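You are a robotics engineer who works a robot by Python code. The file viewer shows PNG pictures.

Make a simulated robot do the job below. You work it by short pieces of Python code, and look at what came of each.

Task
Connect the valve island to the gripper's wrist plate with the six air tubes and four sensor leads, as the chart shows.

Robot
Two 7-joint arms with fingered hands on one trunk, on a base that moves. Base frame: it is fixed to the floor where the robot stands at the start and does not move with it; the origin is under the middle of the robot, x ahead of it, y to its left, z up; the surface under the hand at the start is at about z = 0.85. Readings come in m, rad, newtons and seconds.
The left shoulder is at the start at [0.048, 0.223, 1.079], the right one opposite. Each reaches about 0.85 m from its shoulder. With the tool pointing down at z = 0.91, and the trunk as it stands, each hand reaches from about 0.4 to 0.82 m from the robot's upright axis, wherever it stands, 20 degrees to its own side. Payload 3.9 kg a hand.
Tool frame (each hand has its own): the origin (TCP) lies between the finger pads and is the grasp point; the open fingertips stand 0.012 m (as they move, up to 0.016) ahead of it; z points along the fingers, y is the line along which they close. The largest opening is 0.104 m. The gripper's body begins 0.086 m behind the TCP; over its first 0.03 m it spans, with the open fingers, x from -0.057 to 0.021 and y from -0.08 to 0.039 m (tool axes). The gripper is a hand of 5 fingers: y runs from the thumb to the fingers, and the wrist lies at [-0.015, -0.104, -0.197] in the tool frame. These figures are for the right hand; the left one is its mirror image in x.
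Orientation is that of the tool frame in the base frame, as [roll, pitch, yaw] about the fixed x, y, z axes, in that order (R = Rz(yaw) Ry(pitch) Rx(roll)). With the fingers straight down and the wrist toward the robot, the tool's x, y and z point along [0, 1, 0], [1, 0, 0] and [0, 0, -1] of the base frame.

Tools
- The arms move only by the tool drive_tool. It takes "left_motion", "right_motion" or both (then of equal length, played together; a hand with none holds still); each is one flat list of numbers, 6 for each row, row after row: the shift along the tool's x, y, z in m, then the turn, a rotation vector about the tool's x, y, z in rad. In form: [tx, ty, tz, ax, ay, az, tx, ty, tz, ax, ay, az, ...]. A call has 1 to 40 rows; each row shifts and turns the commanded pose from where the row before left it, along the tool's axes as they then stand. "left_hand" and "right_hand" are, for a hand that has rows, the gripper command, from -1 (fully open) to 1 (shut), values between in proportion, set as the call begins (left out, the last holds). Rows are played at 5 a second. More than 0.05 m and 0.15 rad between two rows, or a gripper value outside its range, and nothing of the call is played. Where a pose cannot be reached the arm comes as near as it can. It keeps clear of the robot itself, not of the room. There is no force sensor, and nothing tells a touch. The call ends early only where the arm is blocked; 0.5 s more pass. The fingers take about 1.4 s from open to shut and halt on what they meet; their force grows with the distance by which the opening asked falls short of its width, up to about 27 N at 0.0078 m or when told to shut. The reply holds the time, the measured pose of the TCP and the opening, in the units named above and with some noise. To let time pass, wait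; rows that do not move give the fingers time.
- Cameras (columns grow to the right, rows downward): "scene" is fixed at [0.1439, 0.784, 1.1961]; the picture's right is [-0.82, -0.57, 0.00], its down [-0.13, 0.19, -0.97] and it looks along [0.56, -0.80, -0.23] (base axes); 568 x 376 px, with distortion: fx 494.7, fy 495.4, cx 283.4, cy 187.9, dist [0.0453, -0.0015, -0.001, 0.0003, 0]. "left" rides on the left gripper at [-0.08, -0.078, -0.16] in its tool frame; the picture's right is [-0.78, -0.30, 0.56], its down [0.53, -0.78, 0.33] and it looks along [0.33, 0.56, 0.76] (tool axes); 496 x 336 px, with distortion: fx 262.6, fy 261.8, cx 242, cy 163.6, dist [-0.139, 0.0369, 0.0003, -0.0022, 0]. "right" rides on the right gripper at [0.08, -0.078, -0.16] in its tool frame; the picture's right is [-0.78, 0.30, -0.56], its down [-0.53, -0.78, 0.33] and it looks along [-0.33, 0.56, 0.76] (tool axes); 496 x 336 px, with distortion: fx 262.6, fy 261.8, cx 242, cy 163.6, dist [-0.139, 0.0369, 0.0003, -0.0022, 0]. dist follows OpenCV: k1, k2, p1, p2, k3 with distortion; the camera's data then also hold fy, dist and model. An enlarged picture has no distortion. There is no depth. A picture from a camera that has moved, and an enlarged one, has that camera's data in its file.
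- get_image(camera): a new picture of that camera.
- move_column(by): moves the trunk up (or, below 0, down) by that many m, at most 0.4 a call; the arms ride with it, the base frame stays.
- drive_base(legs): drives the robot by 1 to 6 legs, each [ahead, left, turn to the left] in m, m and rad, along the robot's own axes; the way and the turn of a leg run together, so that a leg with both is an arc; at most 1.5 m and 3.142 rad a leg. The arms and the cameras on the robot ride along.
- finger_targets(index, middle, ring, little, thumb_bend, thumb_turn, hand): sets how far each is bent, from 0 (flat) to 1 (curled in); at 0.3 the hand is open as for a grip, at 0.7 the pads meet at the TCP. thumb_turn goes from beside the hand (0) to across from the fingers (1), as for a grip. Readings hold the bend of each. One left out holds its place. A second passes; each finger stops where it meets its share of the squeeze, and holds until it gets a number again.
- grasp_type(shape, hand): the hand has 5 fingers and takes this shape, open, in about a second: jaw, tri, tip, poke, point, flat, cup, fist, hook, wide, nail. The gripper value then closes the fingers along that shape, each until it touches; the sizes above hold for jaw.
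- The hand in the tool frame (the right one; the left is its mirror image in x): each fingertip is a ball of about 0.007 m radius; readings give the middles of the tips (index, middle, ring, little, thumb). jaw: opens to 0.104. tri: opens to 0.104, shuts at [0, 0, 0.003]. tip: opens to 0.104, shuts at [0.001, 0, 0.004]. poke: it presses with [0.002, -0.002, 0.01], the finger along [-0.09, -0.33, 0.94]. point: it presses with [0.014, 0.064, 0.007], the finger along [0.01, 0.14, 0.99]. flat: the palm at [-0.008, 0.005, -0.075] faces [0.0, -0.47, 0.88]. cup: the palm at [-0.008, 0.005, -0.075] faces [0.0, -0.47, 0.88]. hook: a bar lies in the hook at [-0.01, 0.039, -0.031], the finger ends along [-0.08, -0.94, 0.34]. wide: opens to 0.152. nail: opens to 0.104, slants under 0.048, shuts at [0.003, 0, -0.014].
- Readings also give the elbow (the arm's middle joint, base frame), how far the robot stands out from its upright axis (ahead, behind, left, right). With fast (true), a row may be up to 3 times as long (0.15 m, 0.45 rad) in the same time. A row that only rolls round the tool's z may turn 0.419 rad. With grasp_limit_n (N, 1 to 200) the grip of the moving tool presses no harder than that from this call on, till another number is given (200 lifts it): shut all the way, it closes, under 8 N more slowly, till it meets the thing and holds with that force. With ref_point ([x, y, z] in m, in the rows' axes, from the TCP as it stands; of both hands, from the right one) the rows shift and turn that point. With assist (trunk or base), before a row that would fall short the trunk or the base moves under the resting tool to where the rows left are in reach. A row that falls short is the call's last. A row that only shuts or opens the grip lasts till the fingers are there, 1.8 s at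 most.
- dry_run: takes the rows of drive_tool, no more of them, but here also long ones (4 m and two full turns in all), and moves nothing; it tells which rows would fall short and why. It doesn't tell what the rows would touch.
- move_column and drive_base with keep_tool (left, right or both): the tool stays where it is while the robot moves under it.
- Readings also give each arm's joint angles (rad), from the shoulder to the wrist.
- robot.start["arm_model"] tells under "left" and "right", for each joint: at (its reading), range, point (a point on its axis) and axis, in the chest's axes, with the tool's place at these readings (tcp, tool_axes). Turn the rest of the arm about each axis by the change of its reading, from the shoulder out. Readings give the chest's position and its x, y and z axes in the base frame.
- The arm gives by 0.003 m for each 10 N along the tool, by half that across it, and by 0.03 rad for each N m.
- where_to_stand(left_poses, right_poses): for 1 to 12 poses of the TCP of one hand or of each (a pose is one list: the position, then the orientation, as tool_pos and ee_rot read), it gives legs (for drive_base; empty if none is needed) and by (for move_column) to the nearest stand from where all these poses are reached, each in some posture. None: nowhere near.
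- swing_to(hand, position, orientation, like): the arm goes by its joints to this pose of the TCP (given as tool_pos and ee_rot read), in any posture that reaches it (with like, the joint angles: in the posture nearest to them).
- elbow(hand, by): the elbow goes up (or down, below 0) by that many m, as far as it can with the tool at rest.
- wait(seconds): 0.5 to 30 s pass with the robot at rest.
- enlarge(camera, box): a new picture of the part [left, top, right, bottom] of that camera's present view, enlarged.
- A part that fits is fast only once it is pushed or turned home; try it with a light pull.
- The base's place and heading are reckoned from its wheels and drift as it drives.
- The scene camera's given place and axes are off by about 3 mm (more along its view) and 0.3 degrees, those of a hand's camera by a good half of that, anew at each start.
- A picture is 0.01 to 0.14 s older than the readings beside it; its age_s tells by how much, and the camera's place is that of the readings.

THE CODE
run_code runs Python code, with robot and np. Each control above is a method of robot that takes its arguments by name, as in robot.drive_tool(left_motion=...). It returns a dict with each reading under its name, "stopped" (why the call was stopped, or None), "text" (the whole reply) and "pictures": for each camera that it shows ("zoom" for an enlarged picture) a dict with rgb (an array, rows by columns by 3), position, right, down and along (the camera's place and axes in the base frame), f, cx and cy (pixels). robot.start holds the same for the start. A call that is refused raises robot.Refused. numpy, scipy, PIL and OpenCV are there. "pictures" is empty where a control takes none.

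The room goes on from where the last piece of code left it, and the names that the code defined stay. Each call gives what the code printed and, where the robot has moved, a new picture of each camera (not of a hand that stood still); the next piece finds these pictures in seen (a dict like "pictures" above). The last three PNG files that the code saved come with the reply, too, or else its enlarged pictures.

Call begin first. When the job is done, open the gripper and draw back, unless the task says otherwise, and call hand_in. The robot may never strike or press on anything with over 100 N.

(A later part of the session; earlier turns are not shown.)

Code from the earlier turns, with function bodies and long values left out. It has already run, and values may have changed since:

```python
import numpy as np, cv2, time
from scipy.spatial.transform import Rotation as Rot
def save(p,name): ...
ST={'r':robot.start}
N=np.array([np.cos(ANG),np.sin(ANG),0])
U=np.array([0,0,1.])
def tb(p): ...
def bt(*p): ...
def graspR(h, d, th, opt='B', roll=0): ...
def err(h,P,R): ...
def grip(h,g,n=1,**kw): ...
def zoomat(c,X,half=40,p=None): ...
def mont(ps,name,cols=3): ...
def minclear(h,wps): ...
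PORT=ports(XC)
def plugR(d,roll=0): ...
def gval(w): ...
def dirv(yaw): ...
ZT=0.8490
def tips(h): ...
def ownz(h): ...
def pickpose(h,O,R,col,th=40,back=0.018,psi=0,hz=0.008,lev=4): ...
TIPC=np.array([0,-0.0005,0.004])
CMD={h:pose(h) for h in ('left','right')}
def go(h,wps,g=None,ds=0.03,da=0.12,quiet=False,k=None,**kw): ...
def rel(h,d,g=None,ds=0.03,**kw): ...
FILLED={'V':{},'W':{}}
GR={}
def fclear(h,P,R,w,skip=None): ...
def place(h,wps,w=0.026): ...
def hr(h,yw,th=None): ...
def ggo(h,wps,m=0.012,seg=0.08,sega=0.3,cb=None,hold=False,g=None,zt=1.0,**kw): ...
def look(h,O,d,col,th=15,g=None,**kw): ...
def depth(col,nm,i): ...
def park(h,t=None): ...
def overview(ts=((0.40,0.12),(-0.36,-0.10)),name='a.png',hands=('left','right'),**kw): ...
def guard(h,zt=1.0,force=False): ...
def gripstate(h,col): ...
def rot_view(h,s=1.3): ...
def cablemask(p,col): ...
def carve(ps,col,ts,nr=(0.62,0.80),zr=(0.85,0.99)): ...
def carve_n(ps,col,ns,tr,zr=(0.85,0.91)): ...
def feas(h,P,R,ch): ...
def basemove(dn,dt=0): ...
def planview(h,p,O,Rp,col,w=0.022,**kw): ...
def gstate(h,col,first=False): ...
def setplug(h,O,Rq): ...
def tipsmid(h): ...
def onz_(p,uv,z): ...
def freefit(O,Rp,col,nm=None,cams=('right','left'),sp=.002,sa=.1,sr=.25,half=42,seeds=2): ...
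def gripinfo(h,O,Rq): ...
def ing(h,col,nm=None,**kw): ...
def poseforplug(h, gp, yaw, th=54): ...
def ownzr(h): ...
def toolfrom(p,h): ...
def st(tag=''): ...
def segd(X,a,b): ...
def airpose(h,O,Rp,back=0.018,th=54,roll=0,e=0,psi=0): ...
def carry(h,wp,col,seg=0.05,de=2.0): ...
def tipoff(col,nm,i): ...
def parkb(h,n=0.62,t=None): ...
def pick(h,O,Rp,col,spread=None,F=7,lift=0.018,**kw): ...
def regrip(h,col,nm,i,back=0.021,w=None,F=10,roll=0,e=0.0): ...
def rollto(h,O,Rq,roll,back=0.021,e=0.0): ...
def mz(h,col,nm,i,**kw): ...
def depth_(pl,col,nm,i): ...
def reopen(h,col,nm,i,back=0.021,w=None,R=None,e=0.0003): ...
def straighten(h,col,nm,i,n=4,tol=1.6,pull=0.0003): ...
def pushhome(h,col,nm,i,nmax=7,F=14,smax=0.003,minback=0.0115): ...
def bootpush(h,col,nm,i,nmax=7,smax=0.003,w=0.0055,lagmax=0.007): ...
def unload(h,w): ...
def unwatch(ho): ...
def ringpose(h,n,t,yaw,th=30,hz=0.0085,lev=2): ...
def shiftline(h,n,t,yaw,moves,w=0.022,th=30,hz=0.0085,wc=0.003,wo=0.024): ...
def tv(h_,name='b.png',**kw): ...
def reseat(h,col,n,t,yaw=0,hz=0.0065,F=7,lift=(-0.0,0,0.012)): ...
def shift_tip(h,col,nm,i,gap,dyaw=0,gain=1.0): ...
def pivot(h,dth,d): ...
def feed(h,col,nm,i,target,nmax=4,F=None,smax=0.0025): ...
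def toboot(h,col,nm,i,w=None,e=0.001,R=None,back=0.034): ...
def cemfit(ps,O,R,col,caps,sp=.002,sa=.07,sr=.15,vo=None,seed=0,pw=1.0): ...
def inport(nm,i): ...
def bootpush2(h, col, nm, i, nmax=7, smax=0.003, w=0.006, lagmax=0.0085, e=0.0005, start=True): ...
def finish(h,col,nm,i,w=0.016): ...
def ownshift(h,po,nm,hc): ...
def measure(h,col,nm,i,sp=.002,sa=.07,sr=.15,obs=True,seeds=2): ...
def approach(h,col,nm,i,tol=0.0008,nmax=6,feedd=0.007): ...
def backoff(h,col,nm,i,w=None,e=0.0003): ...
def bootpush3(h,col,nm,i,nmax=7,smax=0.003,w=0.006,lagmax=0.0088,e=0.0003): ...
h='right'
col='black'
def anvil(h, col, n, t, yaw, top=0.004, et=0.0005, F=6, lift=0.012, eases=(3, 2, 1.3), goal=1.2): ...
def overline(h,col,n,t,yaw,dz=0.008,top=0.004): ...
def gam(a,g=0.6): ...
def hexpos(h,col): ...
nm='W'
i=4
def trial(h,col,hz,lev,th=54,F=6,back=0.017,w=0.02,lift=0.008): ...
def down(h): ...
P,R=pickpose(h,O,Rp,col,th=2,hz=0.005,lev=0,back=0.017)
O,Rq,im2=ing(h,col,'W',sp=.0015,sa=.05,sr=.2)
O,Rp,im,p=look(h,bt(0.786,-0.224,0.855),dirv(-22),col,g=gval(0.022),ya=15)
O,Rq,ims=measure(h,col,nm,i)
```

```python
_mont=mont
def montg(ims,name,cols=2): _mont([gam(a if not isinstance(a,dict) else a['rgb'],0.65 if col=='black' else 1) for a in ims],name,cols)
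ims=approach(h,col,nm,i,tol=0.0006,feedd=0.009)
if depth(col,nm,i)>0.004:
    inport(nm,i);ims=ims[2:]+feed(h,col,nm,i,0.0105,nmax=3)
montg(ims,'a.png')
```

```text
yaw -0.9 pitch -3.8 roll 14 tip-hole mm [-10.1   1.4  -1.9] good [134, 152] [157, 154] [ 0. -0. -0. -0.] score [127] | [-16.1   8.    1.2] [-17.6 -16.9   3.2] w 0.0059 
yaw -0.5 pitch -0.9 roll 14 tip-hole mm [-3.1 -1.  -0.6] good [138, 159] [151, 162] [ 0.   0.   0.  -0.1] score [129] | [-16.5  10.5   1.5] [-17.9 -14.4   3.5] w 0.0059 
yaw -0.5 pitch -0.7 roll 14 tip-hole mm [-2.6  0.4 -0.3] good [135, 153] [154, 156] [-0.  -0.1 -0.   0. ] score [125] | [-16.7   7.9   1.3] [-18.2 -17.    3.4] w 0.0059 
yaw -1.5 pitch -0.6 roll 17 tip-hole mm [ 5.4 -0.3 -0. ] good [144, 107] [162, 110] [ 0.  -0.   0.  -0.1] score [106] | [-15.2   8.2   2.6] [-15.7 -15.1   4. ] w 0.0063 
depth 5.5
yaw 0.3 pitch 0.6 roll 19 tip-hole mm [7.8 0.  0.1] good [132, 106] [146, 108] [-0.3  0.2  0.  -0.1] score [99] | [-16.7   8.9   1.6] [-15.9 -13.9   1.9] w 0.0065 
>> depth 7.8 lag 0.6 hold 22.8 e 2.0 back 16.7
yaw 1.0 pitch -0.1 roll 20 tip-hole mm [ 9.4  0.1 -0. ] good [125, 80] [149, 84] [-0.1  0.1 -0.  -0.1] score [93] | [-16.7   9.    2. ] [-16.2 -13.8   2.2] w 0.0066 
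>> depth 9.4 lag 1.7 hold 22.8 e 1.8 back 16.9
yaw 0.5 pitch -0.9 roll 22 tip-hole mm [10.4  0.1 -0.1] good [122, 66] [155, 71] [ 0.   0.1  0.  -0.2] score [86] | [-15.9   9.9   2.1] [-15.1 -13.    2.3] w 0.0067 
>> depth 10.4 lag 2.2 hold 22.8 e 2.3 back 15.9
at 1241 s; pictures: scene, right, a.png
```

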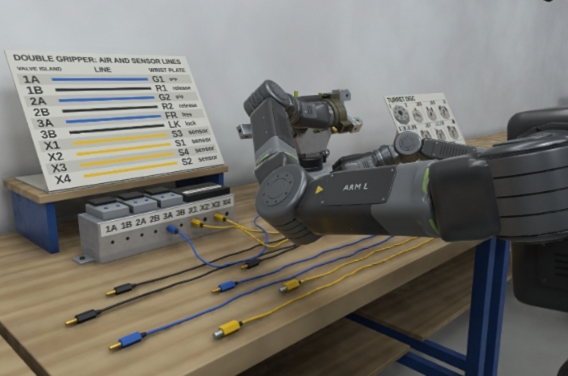

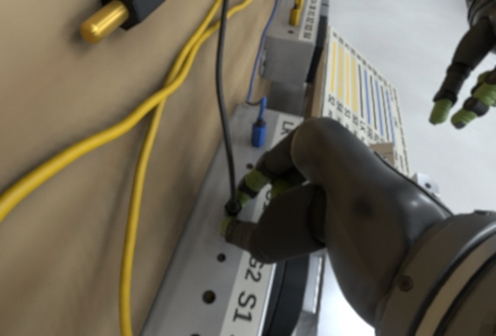

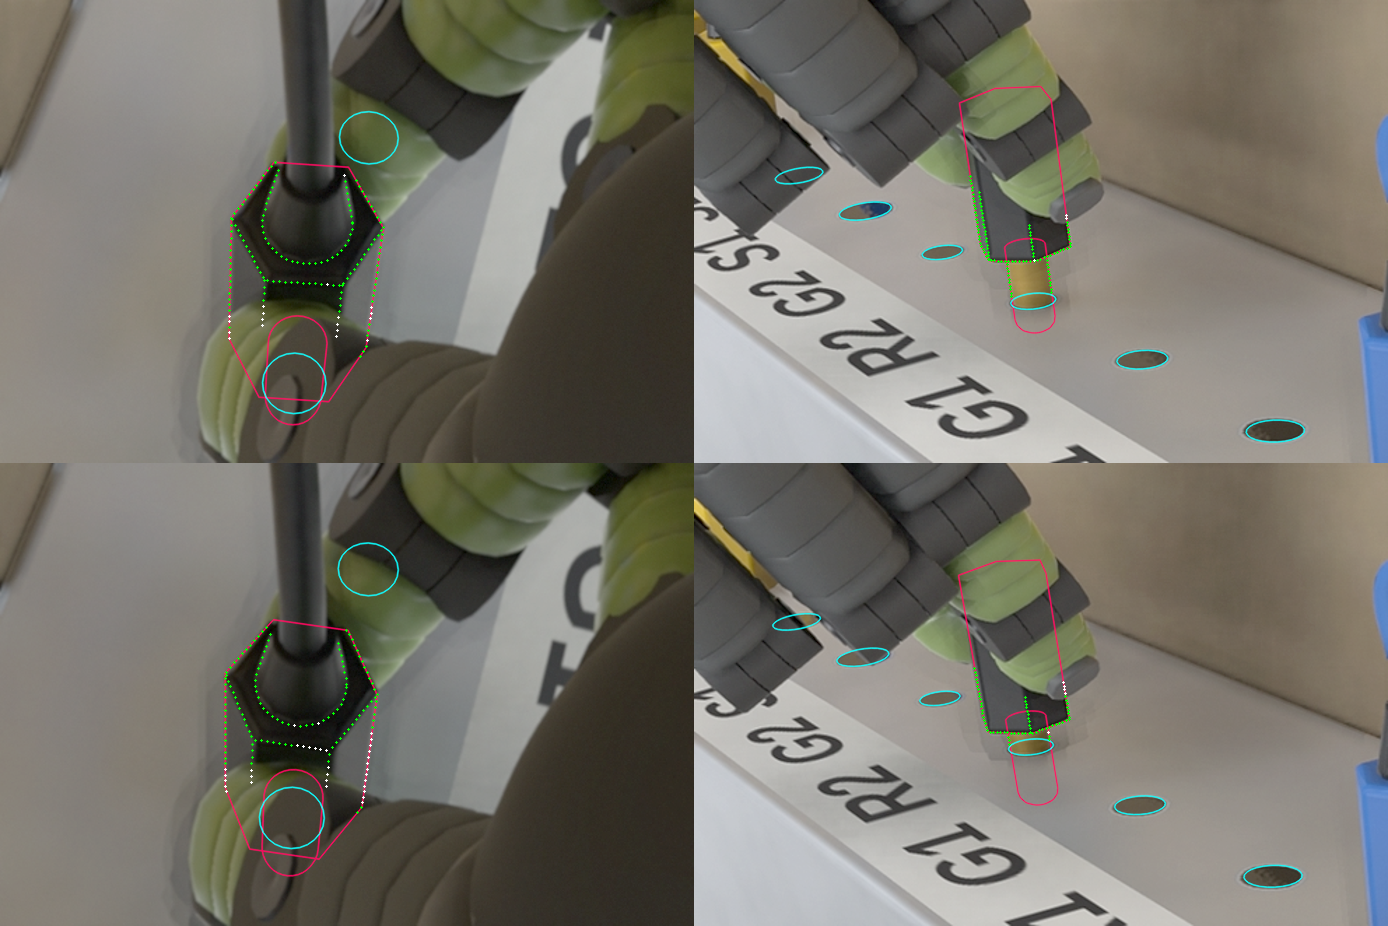

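```python
ims=backoff(h,col,nm,i);ims+=bootpush3(h,col,nm,i,w=0.005);montg(ims,'a.png')
```

```text
yaw -0.1 pitch -0.3 roll 24 tip-hole mm [10.3 -0.  -0. ] good [77, 178] [96, 179] [-0.2  0.   0.2 -0. ] score [127] | [-34.3  16.9   1. ] [-35.  -14.7  -0.4] w 0.0172 
to boot [1.2 0.1 0.2]
yaw -1.7 pitch -0.2 roll 25 tip-hole mm [10.2 -0.2 -0. ] good [18, 197] [36, 201] [-0.1 -0.2  0.2  0.1] score [109] | [-35.4   7.8   0. ] [-34.4 -11.3   1.1] w 0.0073 
yaw -2.9 pitch -0.3 roll 25 tip-hole mm [10.4 -0.4 -0. ] good [4, 186] [5, 196] [ 0.1 -0.2  0.3 -0.1] score [97] | [-34.1   4.3  -0.1] [-33.7 -11.9  -1.2] w 0.0054 
>> remaining 5.3 lag 2.2 hold 16.2 tips t -0.8 z 0.6 back 35.0
yaw -2.7 pitch 0.4 roll 25 tip-hole mm [10.6 -0.4  0.1] good [10, 152] [18, 156] [ 0.1 -0.2  0.4 -0.2] score [84] | [-30.3   6.1   0.1] [-31.  -11.3  -0.8] w 0.0044 
>> remaining 5.0 lag 2.2 hold 17.5 tips t -2.1 z -0.7 back 32.7
yaw -3.3 pitch 0.8 roll 26 tip-hole mm [10.5 -0.5  0.1] good [16, 132] [34, 136] [ 0.2 -0.2  0.4 -0.1] score [79] | [-29.7   7.1   2.5] [-30.2 -11.9   0.4] w 0.0024 
>> remaining 5.2 lag 3.0 hold 19.1 tips t -1.1 z 0.0 back 30.2
right at [ 0.8116 -0.2054  0.8899] err mm [5.  0.4 0.1] deg [ 0.  -0.4 -0.1] w 0.0023
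yaw -3.5 pitch 1.5 roll 27 tip-hole mm [10.7 -0.5  0.2] good [17, 131] [33, 133] [ 0.1 -0.2  0.3 -0.1] score [80] | [-28.3   6.8   1.4] [-29.2 -12.8  -1.9] w 0.0023 
>> remaining 5.0 lag 5.0 hold 20.0 tips t -0.5 z -1.2 back 29.7
right at [ 0.8123 -0.205   0.8903] err mm [7.3 0.5 0.2] deg [ 0.  -0.4 -0.2] w 0.0022
yaw -3.7 pitch 2.0 roll 29 tip-hole mm [10.8 -0.6  0.3] good [11, 125] [27, 127] [ 0.1 -0.2  0.4 -0. ] score [72] | [-28.3   5.5   2. ] [-29.3 -12.8  -0.9] w 0.0022 
>> remaining 4.9 lag 7.3 hold 18.6 tips t -0.7 z -1.0 back 29.0
right at [ 0.815  -0.2048  0.8908] err mm [7.6 0.8 0.2] deg [ 0.  -0.5 -0. ] w 0.0023
yaw -2.4 pitch 3.3 roll -27 tip-hole mm [11.3 -0.4  0.5] good [11, 104] [11, 109] [ 0.  -0.1  0.3 -0.2] score [59] | [-23.9   8.3   3.7] [-28.5 -11.3  -3. ] w 0.0023 
>> remaining 4.4 lag 7.6 hold 21.2 tips t 0.9 z -1.9 back 27.7
right at [ 0.8165 -0.2056  0.8924] err mm [ 9.1  1.7 -0.6] deg [ 0.1 -0.6  0.2] w 0.0027
yaw -2.7 pitch 3.4 roll -26 tip-hole mm [11.  -0.4  0.5] good [16, 90] [19, 97] [ 0.  -0.2  0.5  0. ] score [53, 53] | [-22.7   8.5   5.6] [-28.9 -11.6  -2.3] w 0.0027 
>> remaining 4.6 lag 9.1 hold 22.5 tips t -0.0 z -1.0 back 26.7
at 1252 s; pictures: scene, right, a.png
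```

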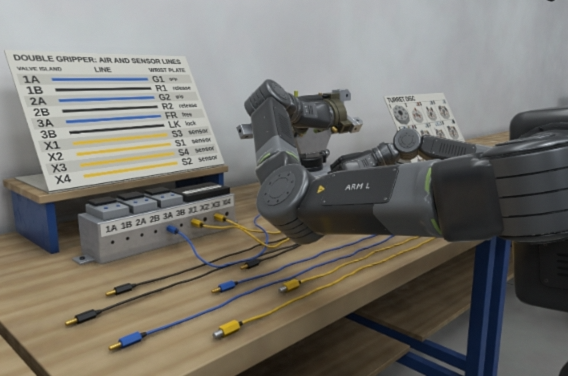

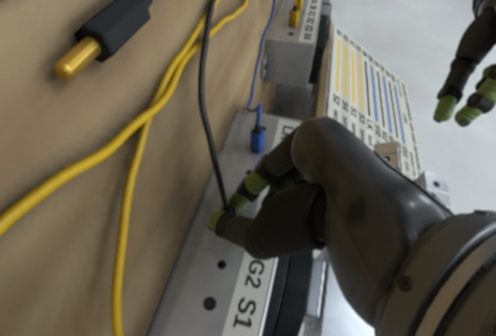

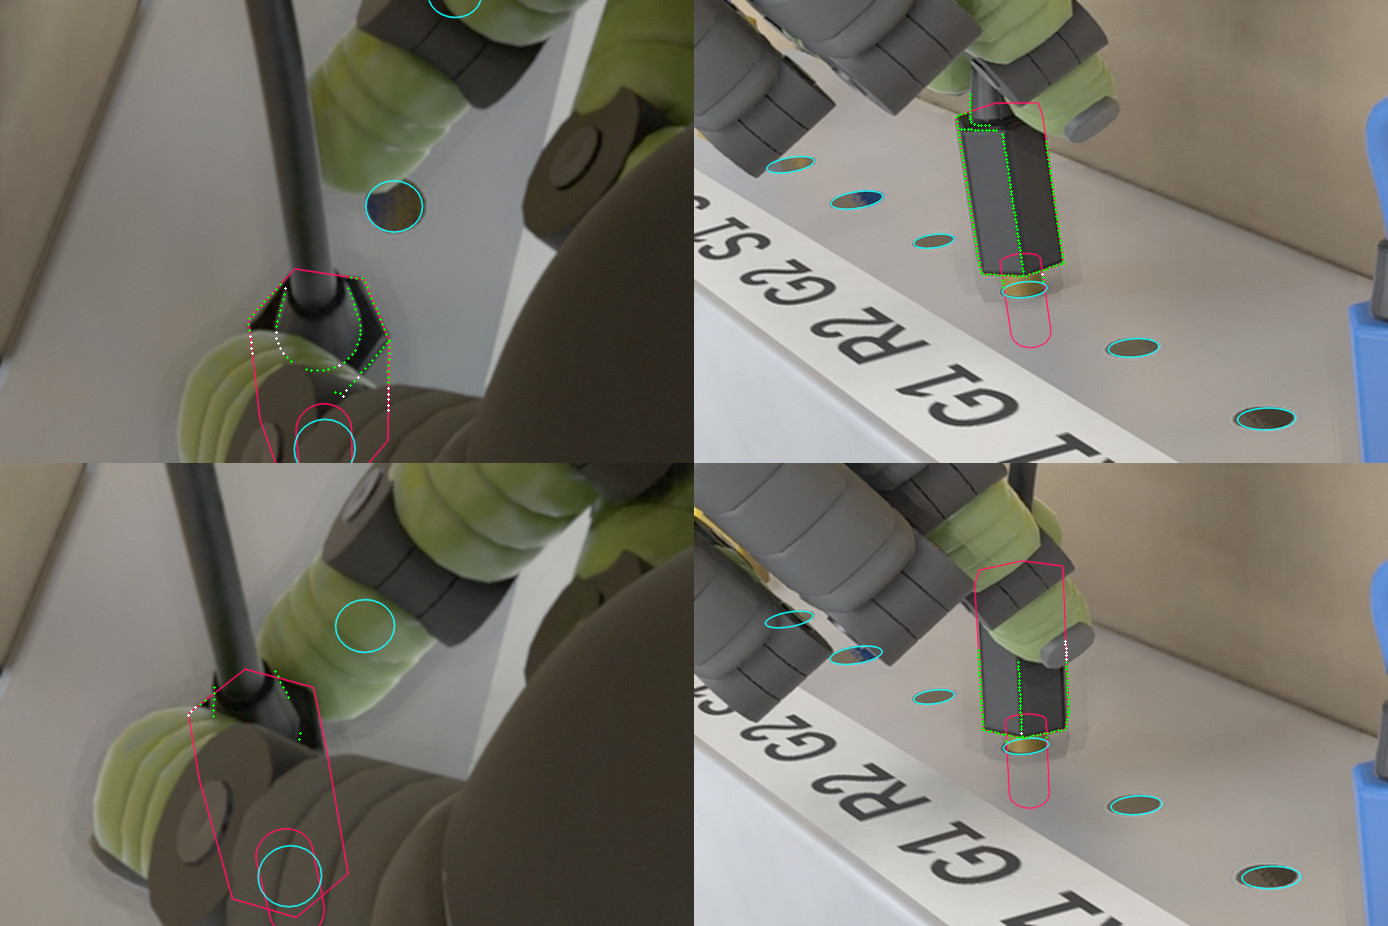

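```python
unload(h,0);rel(h,(-0.003,0,0),ds=0.003,k=0,quiet=True)
def flatgrip(h,col,nm,i,back=0.021,w=None,e=0.0,F=9,maxroll=14):
    O,Rq,_=ST['plug'];w=w or (0.020 if col=='yellow' else 0.018);X=PORT[nm][i];inport(nm,i)
    grip(h,gval(w),4,grasp_limit_n=5);setplug(h,O,Rq);O,Rq,ims=mz(h,col,nm,i)
    ro=np.degrees(Rot.from_matrix(plugR(Rq[:,0]).T@Rq).as_rotvec()[0]);dev=ro%60-30;rl=float(np.clip(dev,-maxroll,maxroll))
    R=graspR(h,N,54,roll=rl);tg=O-Rq[:,0]*back+U*e;print('plug off flats %.0f, hand roll %.0f'%(dev,rl),minclear(h,[(tg-R@TIPC,R)])[:2])
    go(h,[(tg-R@TIPC,R)],ds=0.003,da=0.05,k=0,quiet=True)
    for k in range(3):
        setplug(h,O,Rq);O,Rq,ims=mz(h,col,nm,i);P_,R_=toolfrom(ownz(h),h);o,r=GR[h];gp=o-r[:,0]*back;d=tb(R_@(gp-TIPC))+[0,0,e]
        print('  to go',(d*1000).round(1))
        if abs(d[2])<0.0009 and abs(d[1])<0.002 and abs(d[0])<0.002: break
        rel(h,d*0.8,ds=0.003,k=0,quiet=True)
    grip(h,1,grasp_limit_n=F);setplug(h,O,Rq);O,Rq,im2=mz(h,col,nm,i);gripinfo(h,O,Rq);return ims+im2
ims=flatgrip(h,col,nm,i);montg(ims,'a.png')
```

```text
yaw -2.1 pitch 0.9 roll -27 tip-hole mm [11.3 -0.3  0.2] good [101, 104] [114, 104] [ 0.2 -0.   0.1 -0.1] score [100] | [-24.4  16.9   3.8] [-25.6 -16.1   3.1] w 0.0168 
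plug off flats 3, hand roll 3 [('plate', (0.017, 0)), ('table', (0.027, 5))]
yaw -2.5 pitch 0.8 roll -26 tip-hole mm [11.  -0.4  0.1] good [116, 91] [130, 92] [ 0.2 -0.3  0.1  0.1] score [93] | [-19.9  14.8  -0.4] [-20.9 -18.3  -1.6] w 0.0163 
  to go [-0.7  0.9  0.6]
yaw -2.9 pitch 0.7 roll -27 tip-hole mm [10.9 -0.4  0.1] good [94, 99] [115, 100] [ 0.1 -0.3 -0.1  0.1] score [91] | [-21.9   5.9  -0.9] [-19.9 -16.4  -0.5] w 0.0074 
grip: e 0.1 mm, off-flats -4 deg, back 21.6/19.5, sep 22.3
at 1259 s; pictures: scene, right, a.png
```

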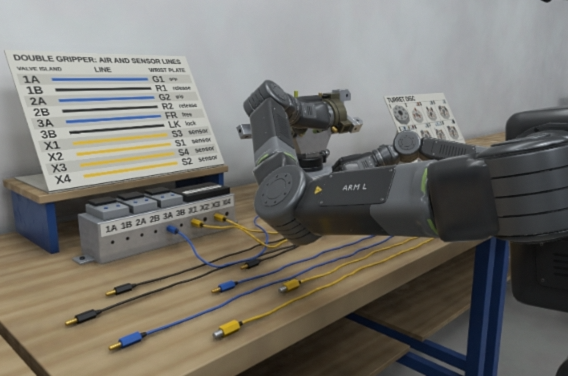

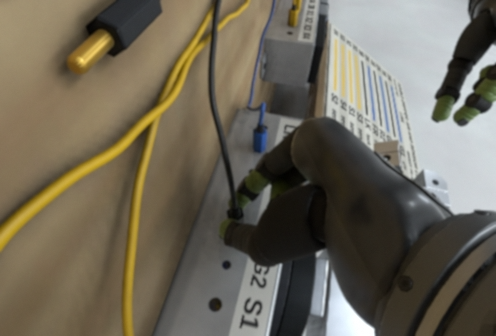

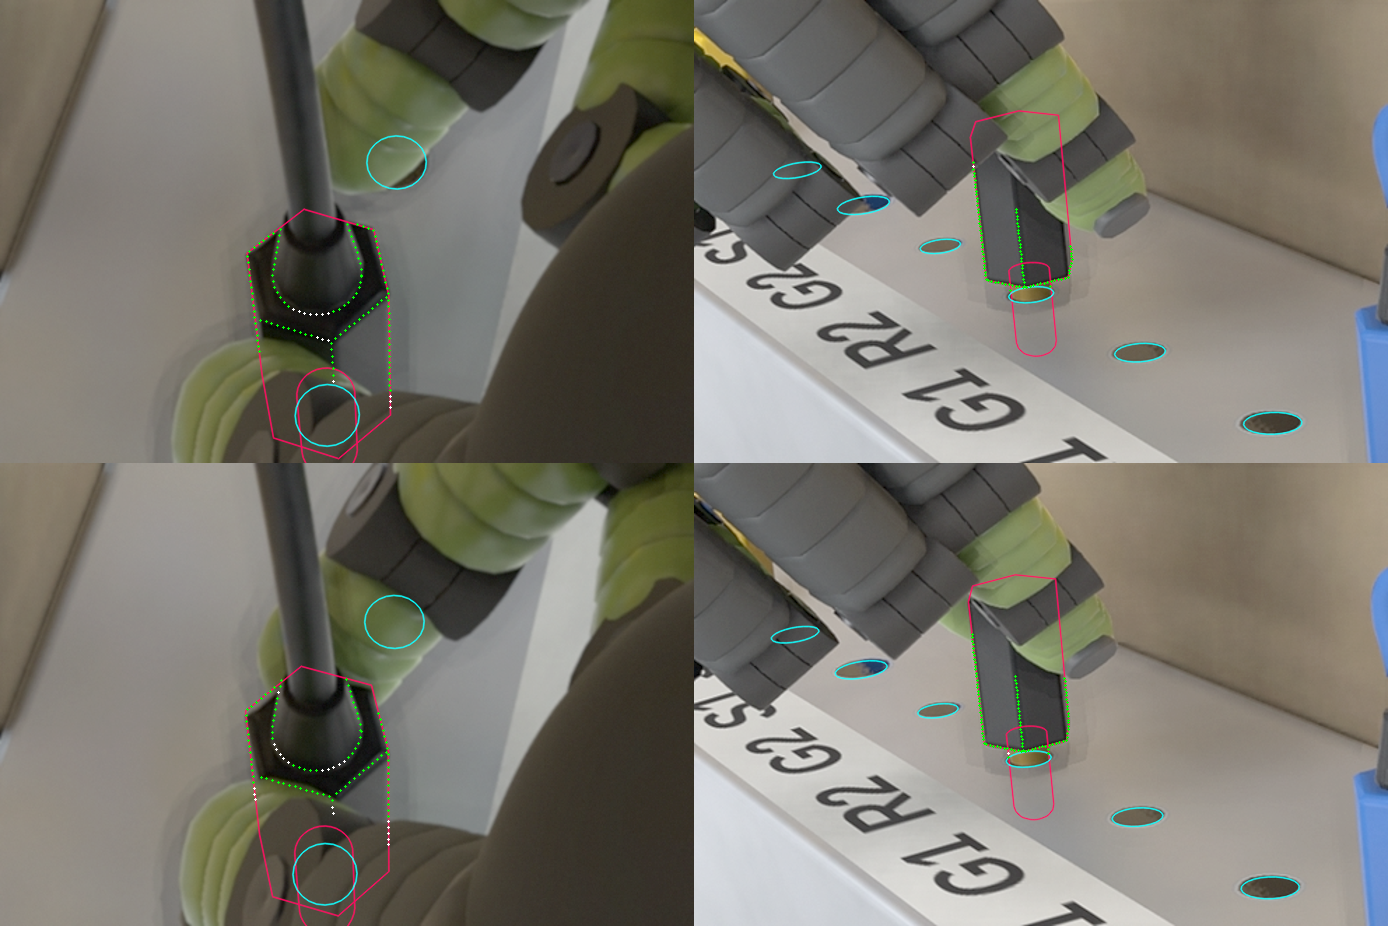

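```python
import inspect
h='right';col='black';nm='W';i=4
ims=straighten(h,col,nm,i)
im2=pushhome(h,col,nm,i,F=16)
montg(ims+im2,'a.png',2)
```

```text
yaw -1.1 pitch -0.4 roll -28 tip-hole mm [11.2 -0.2 -0.1] good [88, 104] [108, 105] [ 0.1 -0.  -0.3 -0.1] score [91] | [-20.5   8.5   0.3] [-19.6 -13.    1.1] w 0.0073 
yaw -1.1 pitch -0.4 roll -28 tip-hole mm [11.1 -0.2 -0.1] good [89, 102] [109, 103] [ 0.1  0.  -0.3 -0.1] score [92] | [-20.4   8.5   0.3] [-19.5 -12.9   1.1] w 0.0073 
yaw -0.2 pitch -0.6 roll -28 tip-hole mm [11.2 -0.  -0.1] good [82, 106] [87, 110] [ 0.2  0.2 -0.2 -0.1] score [90] | [-20.8   7.2  -1.2] [-19.5 -12.7  -1. ] w 0.0077 
>> remaining 4.5 lag 2.2 hold 20.0 e -0.9 back 21.4
yaw 0.0 pitch 1.4 roll -29 tip-hole mm [11.2  0.   0.2] good [102, 96] [108, 96] [-0.1 -0.1  0.1 -0.1] score [92] | [-20.    6.9  -0.6] [-18.7 -13.   -0.3] w 0.0074 
>> remaining 4.5 lag 3.0 hold 20.0 e -0.4 back 19.3
right at [ 0.8218 -0.2077  0.8887] err mm [ 6.  -1.3  0.5] deg [ 0.3 -0.3 -0.3] w 0.0076
yaw -0.5 pitch 1.8 roll -29 tip-hole mm [11.1 -0.1  0.3] good [105, 98] [108, 98] [-0.1 -0.1  0.2  0. ] score [95] | [-20.2   7.3  -0.9] [-18.7 -12.6  -0.7] w 0.0076 
>> remaining 4.6 lag 6.0 hold 20.0 e -0.8 back 19.2
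right at [ 0.8262 -0.2081  0.8889] err mm [ 4.5 -1.3  1. ] deg [ 0.3 -0.3 -0.3] w 0.0076
yaw -1.2 pitch 0.9 roll -28 tip-hole mm [15.5 -0.3  0.2] good [93, 94] [113, 94] [ 0.  -0.2 -0.1  0. ] score [88] | [-20.8   7.4  -0.4] [-21.  -13.5  -0.2] w 0.0076 
>> remaining 0.2 lag 4.5 hold 20.8 e -1.1 back 20.0
at 1262 s; pictures: scene, right, a.png
```

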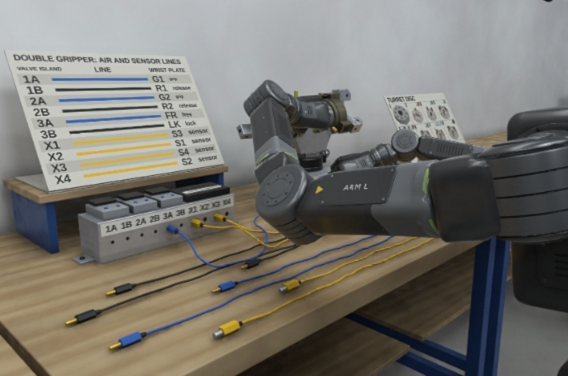

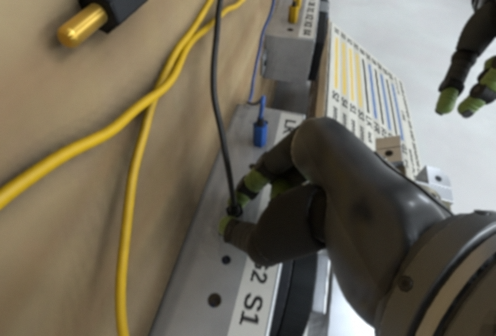

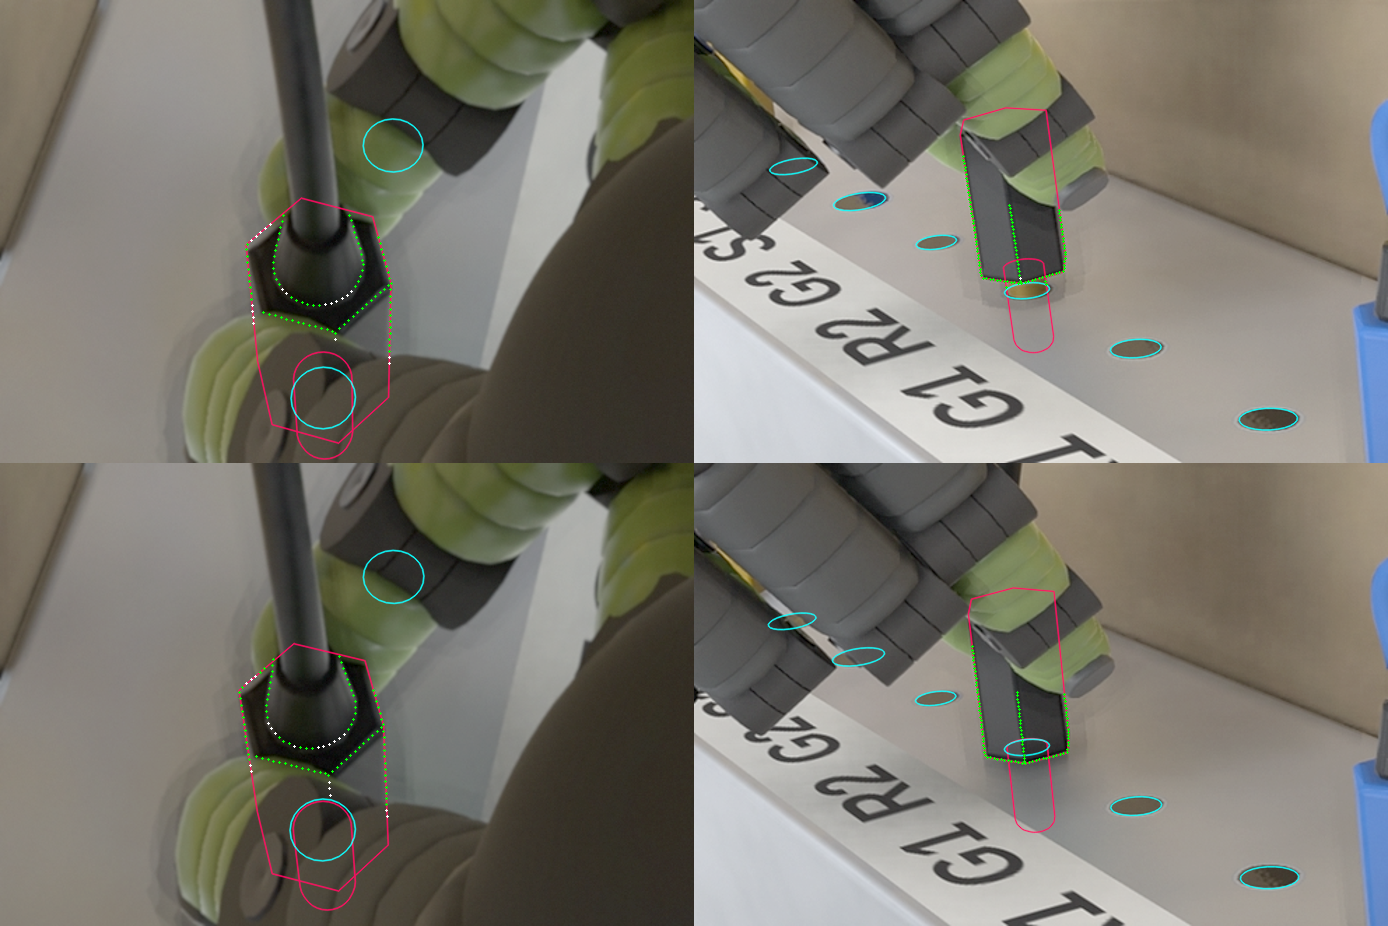

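```python
rel(h,(0.0018,0,0),ds=0.002,k=0,quiet=True);mz(h,col,nm,i);print(err(h,*CMD[h])[0]*1000)
ims=finish(h,col,nm,i,w=0.016)
montg(ims,'a.png',2);print(FILLED)
```

```text
right at [ 0.8263 -0.2083  0.8898] err mm [ 6.2 -1.1  0.1] deg [ 0.3 -0.3 -0.4] w 0.0077
yaw -0.3 pitch 0.4 roll -27 tip-hole mm [16.1 -0.1  0.1] good [97, 92] [108, 94] [ 0.1  0.  -0.  -0.3] score [85] | [-18.1   7.3  -0.5] [-18.6 -13.5  -0.2] w 0.0077 
[ 6.18   -1.1337  0.0555]
right (array([-0.5,  2.2]), [3])
left (array([-2.8, -0.5]), [2, 3, 5, 6, 7])
W 4 O [ 0.8476 -0.2076  0.8869] yaw -0.1 pitch 0.3 roll -30 front-face mm [ 0.  -0.1  0.1] [181, 182] [219, 232] [-0.1 -0.1 -0.1  0.1]
{'V': {6: 'yellow', 4: 'blue', 8: 'yellow'}, 'W': {1: 'blue', 9: 'yellow', 8: 'yellow', 4: 'black'}}
at 1268 s; pictures: scene, right, a.png
```

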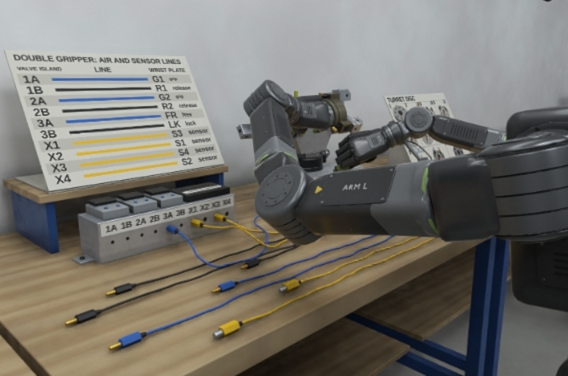

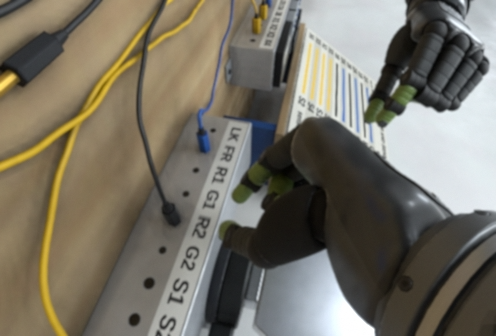

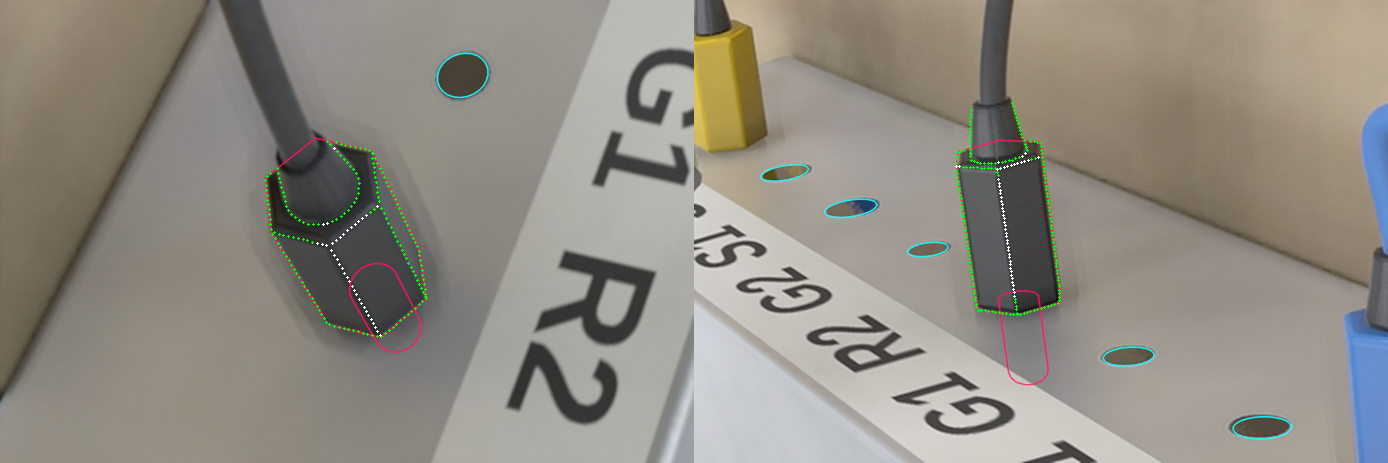

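```python
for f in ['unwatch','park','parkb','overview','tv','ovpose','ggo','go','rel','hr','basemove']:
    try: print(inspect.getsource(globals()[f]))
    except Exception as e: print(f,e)
unwatch('left');park('right');overview()
```

```text
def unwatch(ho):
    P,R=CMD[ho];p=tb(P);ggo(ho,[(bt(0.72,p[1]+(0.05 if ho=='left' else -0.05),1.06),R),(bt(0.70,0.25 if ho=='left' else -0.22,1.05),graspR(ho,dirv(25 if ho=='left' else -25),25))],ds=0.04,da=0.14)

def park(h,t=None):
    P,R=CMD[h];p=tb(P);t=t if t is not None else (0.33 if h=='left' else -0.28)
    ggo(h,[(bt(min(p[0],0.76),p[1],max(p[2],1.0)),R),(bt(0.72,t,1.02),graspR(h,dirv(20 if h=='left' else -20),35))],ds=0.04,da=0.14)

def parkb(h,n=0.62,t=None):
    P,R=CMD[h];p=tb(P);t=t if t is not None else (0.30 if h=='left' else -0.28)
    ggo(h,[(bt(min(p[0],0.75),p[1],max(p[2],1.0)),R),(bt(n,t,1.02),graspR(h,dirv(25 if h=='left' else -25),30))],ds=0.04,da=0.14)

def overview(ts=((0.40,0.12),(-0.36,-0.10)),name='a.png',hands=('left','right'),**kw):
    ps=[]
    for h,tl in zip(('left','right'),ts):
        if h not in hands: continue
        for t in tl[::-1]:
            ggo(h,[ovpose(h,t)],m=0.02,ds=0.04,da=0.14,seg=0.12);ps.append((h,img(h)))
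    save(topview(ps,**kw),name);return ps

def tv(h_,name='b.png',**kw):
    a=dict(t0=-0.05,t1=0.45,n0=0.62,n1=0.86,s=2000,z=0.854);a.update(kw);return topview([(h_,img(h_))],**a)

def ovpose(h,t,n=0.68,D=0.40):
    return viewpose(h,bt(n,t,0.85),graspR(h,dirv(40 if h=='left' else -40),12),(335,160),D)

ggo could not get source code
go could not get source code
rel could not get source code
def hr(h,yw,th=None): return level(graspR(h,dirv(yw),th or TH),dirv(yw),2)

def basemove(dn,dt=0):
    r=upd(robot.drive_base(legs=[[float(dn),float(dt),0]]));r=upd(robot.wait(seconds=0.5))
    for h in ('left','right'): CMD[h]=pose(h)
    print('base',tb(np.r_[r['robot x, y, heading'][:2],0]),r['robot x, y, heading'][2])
at 1290 s; pictures: scene, right, left, a.png
```

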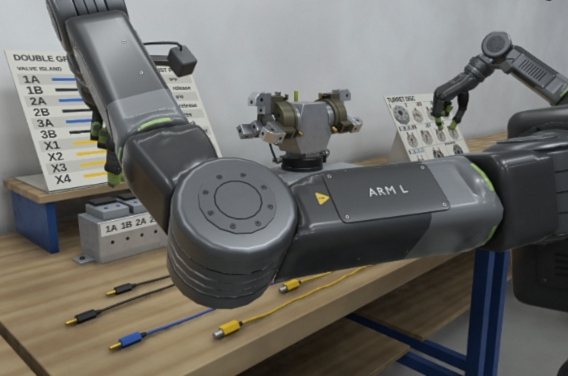

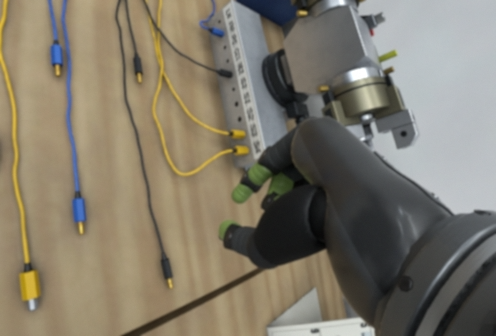

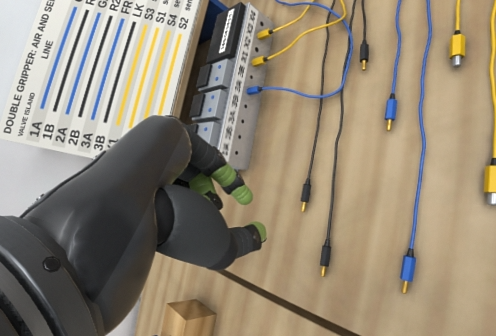

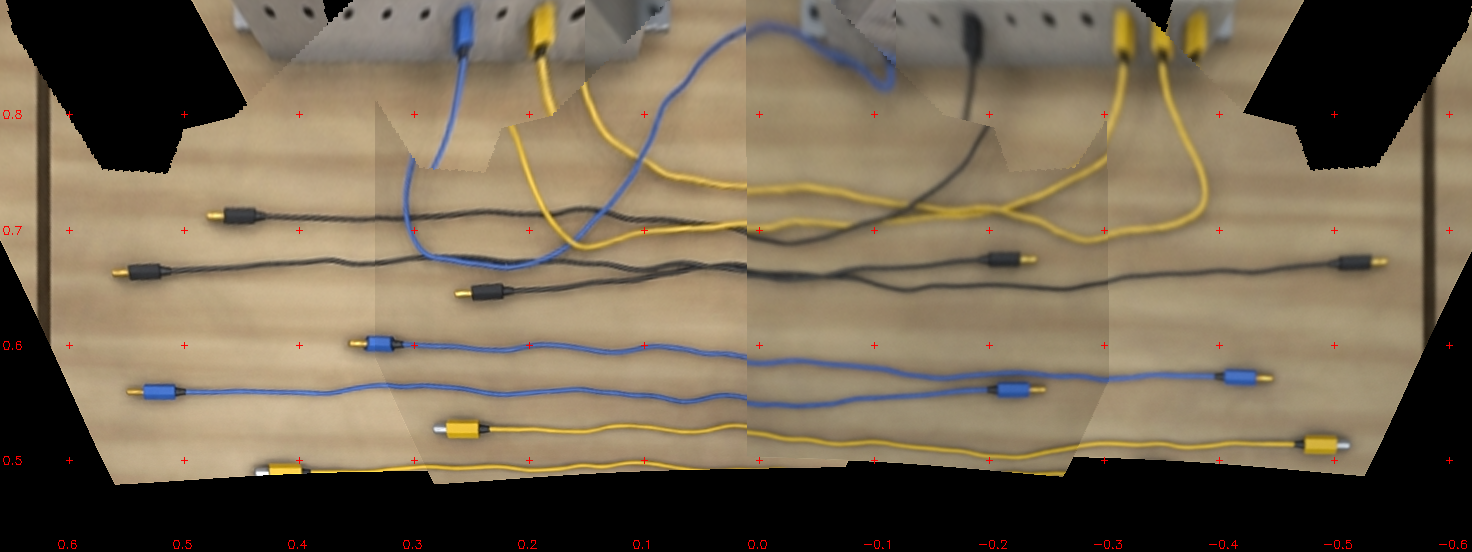

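```python
import linecache
ks=list(linecache.cache.keys());print(len(ks),ks[-5:])
src={k:''.join(linecache.cache[k][2]) for k in ks if len(linecache.cache[k])>2 and not k.endswith('.py')}
print(len(src))
L=[k for k in src if 'pick(' in src[k] or 'look(' in src[k]]
for k in L[-7:]: print('#####',k);print(src[k][-900:])
```

```text
241 ['code234', 'code235', 'code236', 'code237', 'code238']
239
##### code212
for uv in ((140,0),(175,38),(215,80),(330,165),(385,230),(430,295)): print(tb(onz(p,uv,0.851)))
pick(h,O,Rp,col,w=0.022,back=0.017,hz=0.0045,psi=6,lift=0.012,F=6)
save(rot_view(h),'b.png')
##### code219
O,Rp,im,p=look(h,bt(0.688,-0.306,0.855),dirv(-90),col,g=gval(0.022),ya=12)
p2=zoomat(h,O-0.013*Rp[:,0],80)
mont([im,planview(h,p2,O,Rp,col,w=0.02)],'a.png')
##### code221
rel(h,(0,0,-0.003),ds=0.003,k=0,quiet=True);grip(h,gval(0.036),5,grasp_limit_n=7);rel(h,(0.004,0,0.05),ds=0.01,quiet=True)
O,Rp,im,p=look(h,O,Rp[:,0],col,g=gval(0.022),ya=12)
p2=zoomat(h,O-0.013*Rp[:,0],80)
mont([im,planview(h,p2,O,Rp,col,w=0.02)],'a.png')
##### code222
pick(h,O,Rp,col,w=0.024,back=0.017,hz=0.0045,psi=0,lift=0.008,F=6,lev=2)
save(gam(rot_view(h),0.8),'b.png')
##### code226
R=hr(h,-48);P=bt(0.77,-0.215,ZT+0.016)-R@TIPC
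go(h,[(CMD[h][0]+U*0.007,None),(P,R)],ds=0.008,da=0.06,k=0,quiet=True);print(hexpos(h,col)[:4])
place(h,[(P,R)],w=0.024)
Pp,Rp_=toolfrom(ownz(h),h)
O,Rp,im,p=look(h,bt(0.782,-0.228,0.855),dirv(-50),col,g=gval(0.022),ya=20)
for th in (0,8,15):
    P,R=pickpose(h,O,Rp,col,th=th,hz=0.005,lev=0,back=0.017);print(th,fclear(h,P,R,0.022),minclear(h,[(P,R)]),feas(h,P,R,None))
save(im,'a.png')
##### code228
rel(h,(0,0,-0.003),ds=0.003,k=0,quiet=True);grip(h,gval(0.022),3);rel(h,(-0.005,0,0.03),quiet=True)
O,Rp,im,p=look(h,bt(0.786,-0.224,0.855),dirv(-22),col,g=gval(0.022),ya=15)
pick(h,O,Rp,col,w=0.021,back=0.018,hz=0.0045,lev=1.5,th=56,lift=0.012,F=7)
carry(h,[(bt(0.782,-0.212,0.888),hr(h,-8)),(bt(0.80,-0.2075,0.8915),hr(h,0))],col,seg=0.05)
O,Rq,ims=measure(h,col,nm,i);gripinfo(h,O,Rq);mont([gam(a) for a in ims],'b.png')
##### code238
import linecache
ks=list(linecache.cache.keys());print(len(ks),ks[-5:])
src={k:''.join(linecache.cache[k][2]) for k in ks if len(linecache.cache[k])>2 and not k.endswith('.py')}
print(len(src))
L=[k for k in src if 'pick(' in src[k] or 'look(' in src[k]]
for k in L[-7:]: print('#####',k);print(src[k][-900:])
at 1290 s; pictures: none, as the robot has not moved
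```

```python
import re
def getdef(name):
    out=None
    for k in sorted(src,key=lambda k:int(re.sub(r'\D','',k) or 0)):
        m=list(re.finditer(r'^def '+name+r'\(.*?(?=^\S|\Z)',src[k],re.S|re.M))
        if m: out=m[-1].group(0)
    return out
for f in ['look','locate','descend','pickpose','graspR','watch','obspose','ggo','go','rel','planview','fclear','minclear','plugcaps']:
    print(getdef(f))
```

```text
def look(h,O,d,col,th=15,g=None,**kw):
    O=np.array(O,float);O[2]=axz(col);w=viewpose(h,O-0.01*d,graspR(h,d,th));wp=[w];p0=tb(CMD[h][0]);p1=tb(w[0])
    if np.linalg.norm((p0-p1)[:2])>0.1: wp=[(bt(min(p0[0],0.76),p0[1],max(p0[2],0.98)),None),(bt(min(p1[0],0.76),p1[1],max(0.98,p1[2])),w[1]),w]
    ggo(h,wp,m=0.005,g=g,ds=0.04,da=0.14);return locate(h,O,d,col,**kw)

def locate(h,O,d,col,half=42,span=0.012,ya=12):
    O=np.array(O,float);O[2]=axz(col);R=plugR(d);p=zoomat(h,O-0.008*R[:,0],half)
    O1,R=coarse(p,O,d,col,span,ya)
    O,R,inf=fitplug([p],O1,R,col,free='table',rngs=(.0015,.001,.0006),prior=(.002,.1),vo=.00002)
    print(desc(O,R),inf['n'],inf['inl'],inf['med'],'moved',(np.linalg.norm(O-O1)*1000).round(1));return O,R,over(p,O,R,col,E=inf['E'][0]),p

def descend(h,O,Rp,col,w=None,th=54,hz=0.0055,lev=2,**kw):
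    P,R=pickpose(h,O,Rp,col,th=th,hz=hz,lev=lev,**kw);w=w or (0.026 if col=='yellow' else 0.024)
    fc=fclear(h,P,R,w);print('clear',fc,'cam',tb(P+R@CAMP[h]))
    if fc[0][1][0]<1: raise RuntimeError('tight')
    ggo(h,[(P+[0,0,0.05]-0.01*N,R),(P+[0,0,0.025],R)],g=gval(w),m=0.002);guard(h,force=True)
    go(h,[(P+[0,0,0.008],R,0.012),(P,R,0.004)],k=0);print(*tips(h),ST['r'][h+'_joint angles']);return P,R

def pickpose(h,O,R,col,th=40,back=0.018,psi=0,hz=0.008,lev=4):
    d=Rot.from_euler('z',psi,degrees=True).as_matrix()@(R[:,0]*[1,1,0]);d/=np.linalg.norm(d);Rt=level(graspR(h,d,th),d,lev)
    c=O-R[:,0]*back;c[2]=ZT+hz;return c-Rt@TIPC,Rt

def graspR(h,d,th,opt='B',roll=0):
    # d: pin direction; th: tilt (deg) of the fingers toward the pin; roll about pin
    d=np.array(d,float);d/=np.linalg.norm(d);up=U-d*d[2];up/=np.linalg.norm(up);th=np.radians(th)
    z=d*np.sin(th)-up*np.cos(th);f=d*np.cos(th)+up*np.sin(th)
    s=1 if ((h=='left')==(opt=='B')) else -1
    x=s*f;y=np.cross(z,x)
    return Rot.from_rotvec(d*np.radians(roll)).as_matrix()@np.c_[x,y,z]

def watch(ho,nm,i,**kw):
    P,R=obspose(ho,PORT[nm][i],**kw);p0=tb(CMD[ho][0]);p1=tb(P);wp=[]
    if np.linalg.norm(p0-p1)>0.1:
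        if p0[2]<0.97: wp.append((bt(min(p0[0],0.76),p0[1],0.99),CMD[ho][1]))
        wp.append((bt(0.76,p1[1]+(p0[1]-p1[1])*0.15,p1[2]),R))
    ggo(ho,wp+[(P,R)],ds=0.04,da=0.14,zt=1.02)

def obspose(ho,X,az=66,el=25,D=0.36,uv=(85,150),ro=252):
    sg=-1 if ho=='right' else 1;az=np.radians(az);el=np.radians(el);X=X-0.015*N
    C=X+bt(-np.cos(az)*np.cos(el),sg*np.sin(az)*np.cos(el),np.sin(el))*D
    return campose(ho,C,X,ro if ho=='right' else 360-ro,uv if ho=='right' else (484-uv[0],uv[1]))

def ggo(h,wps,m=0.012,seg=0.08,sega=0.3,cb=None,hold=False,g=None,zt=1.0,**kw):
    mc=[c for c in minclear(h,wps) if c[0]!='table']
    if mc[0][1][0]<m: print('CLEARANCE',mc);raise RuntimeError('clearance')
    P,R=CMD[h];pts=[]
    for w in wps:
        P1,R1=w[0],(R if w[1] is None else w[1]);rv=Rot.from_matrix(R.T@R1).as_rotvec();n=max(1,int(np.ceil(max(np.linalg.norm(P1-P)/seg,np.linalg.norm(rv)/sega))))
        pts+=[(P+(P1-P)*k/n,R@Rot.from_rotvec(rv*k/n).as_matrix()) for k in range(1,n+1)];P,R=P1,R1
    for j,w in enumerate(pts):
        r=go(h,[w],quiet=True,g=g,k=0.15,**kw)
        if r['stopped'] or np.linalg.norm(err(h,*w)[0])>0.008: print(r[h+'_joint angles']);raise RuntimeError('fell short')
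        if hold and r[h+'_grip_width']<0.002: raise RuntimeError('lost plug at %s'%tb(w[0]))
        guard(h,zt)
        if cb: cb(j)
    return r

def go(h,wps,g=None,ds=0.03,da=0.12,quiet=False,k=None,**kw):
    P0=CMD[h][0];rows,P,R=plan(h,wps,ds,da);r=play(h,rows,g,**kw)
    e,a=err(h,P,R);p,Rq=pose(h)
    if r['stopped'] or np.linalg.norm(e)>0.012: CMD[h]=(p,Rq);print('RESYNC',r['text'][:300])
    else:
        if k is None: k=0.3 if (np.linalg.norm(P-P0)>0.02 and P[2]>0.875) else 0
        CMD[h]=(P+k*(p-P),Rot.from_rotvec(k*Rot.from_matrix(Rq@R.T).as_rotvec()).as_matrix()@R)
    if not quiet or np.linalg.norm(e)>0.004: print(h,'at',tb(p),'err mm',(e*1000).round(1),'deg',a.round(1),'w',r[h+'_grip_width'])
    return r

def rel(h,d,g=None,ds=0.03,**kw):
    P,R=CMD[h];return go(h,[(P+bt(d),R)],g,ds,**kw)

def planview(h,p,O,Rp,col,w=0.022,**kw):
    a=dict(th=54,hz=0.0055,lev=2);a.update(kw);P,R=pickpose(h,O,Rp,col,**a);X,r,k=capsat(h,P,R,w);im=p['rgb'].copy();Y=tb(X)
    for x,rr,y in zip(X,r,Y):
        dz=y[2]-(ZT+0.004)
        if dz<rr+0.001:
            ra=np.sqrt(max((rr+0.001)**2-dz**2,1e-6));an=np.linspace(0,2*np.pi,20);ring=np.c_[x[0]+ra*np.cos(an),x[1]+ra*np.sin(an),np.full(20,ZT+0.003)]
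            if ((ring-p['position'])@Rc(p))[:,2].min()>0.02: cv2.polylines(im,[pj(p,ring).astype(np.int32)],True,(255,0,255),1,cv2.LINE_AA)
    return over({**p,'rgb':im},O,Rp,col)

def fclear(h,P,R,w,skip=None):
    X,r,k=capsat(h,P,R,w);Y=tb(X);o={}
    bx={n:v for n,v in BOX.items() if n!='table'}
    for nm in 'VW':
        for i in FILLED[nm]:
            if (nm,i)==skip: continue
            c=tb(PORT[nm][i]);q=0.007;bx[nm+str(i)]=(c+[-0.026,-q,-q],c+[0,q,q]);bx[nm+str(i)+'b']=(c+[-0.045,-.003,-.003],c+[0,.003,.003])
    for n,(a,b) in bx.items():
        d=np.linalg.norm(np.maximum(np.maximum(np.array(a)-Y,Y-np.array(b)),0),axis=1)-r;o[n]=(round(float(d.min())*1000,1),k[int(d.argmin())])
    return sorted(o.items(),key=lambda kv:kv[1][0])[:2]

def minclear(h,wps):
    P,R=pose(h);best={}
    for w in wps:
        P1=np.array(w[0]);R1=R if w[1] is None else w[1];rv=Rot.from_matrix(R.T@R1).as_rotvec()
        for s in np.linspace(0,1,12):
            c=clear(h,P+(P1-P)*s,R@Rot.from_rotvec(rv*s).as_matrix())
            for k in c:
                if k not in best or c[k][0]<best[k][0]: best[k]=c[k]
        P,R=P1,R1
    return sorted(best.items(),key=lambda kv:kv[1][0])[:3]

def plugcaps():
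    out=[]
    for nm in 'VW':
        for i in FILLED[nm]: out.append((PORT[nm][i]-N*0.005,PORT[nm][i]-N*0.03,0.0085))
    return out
at 1290 s; pictures: none, as the robot has not moved
```

```python
h='left';col='black';nm='V';i=3
park('right')
O,Rp,im,p=look(h,bt(0.713,0.465,0.855),dirv(90),col,g=gval(0.022),ya=12)
p2=zoomat(h,O-0.013*Rp[:,0],80)
mont([im,planview(h,p2,O,Rp,col,w=0.022)],'a.png')
P,R=pickpose(h,O,Rp,col,th=56,hz=0.0045,lev=1.5,back=0.018);print(feas(h,P,R,None),minclear(h,[(P,R)]))
```

```text
O [0.7096 0.4663 0.855 ] yaw 89.5 pitch 0.0 roll 0 [129] 128 0.07 moved 0.5
(np.float64(0.46), -1.8, np.float64(-1.5)) [('table', (-0.006, 5)), ('valve', (0.094, 4)), ('valve2', (0.101, 4))]
at 1296 s; pictures: scene, right, left, a.png
```

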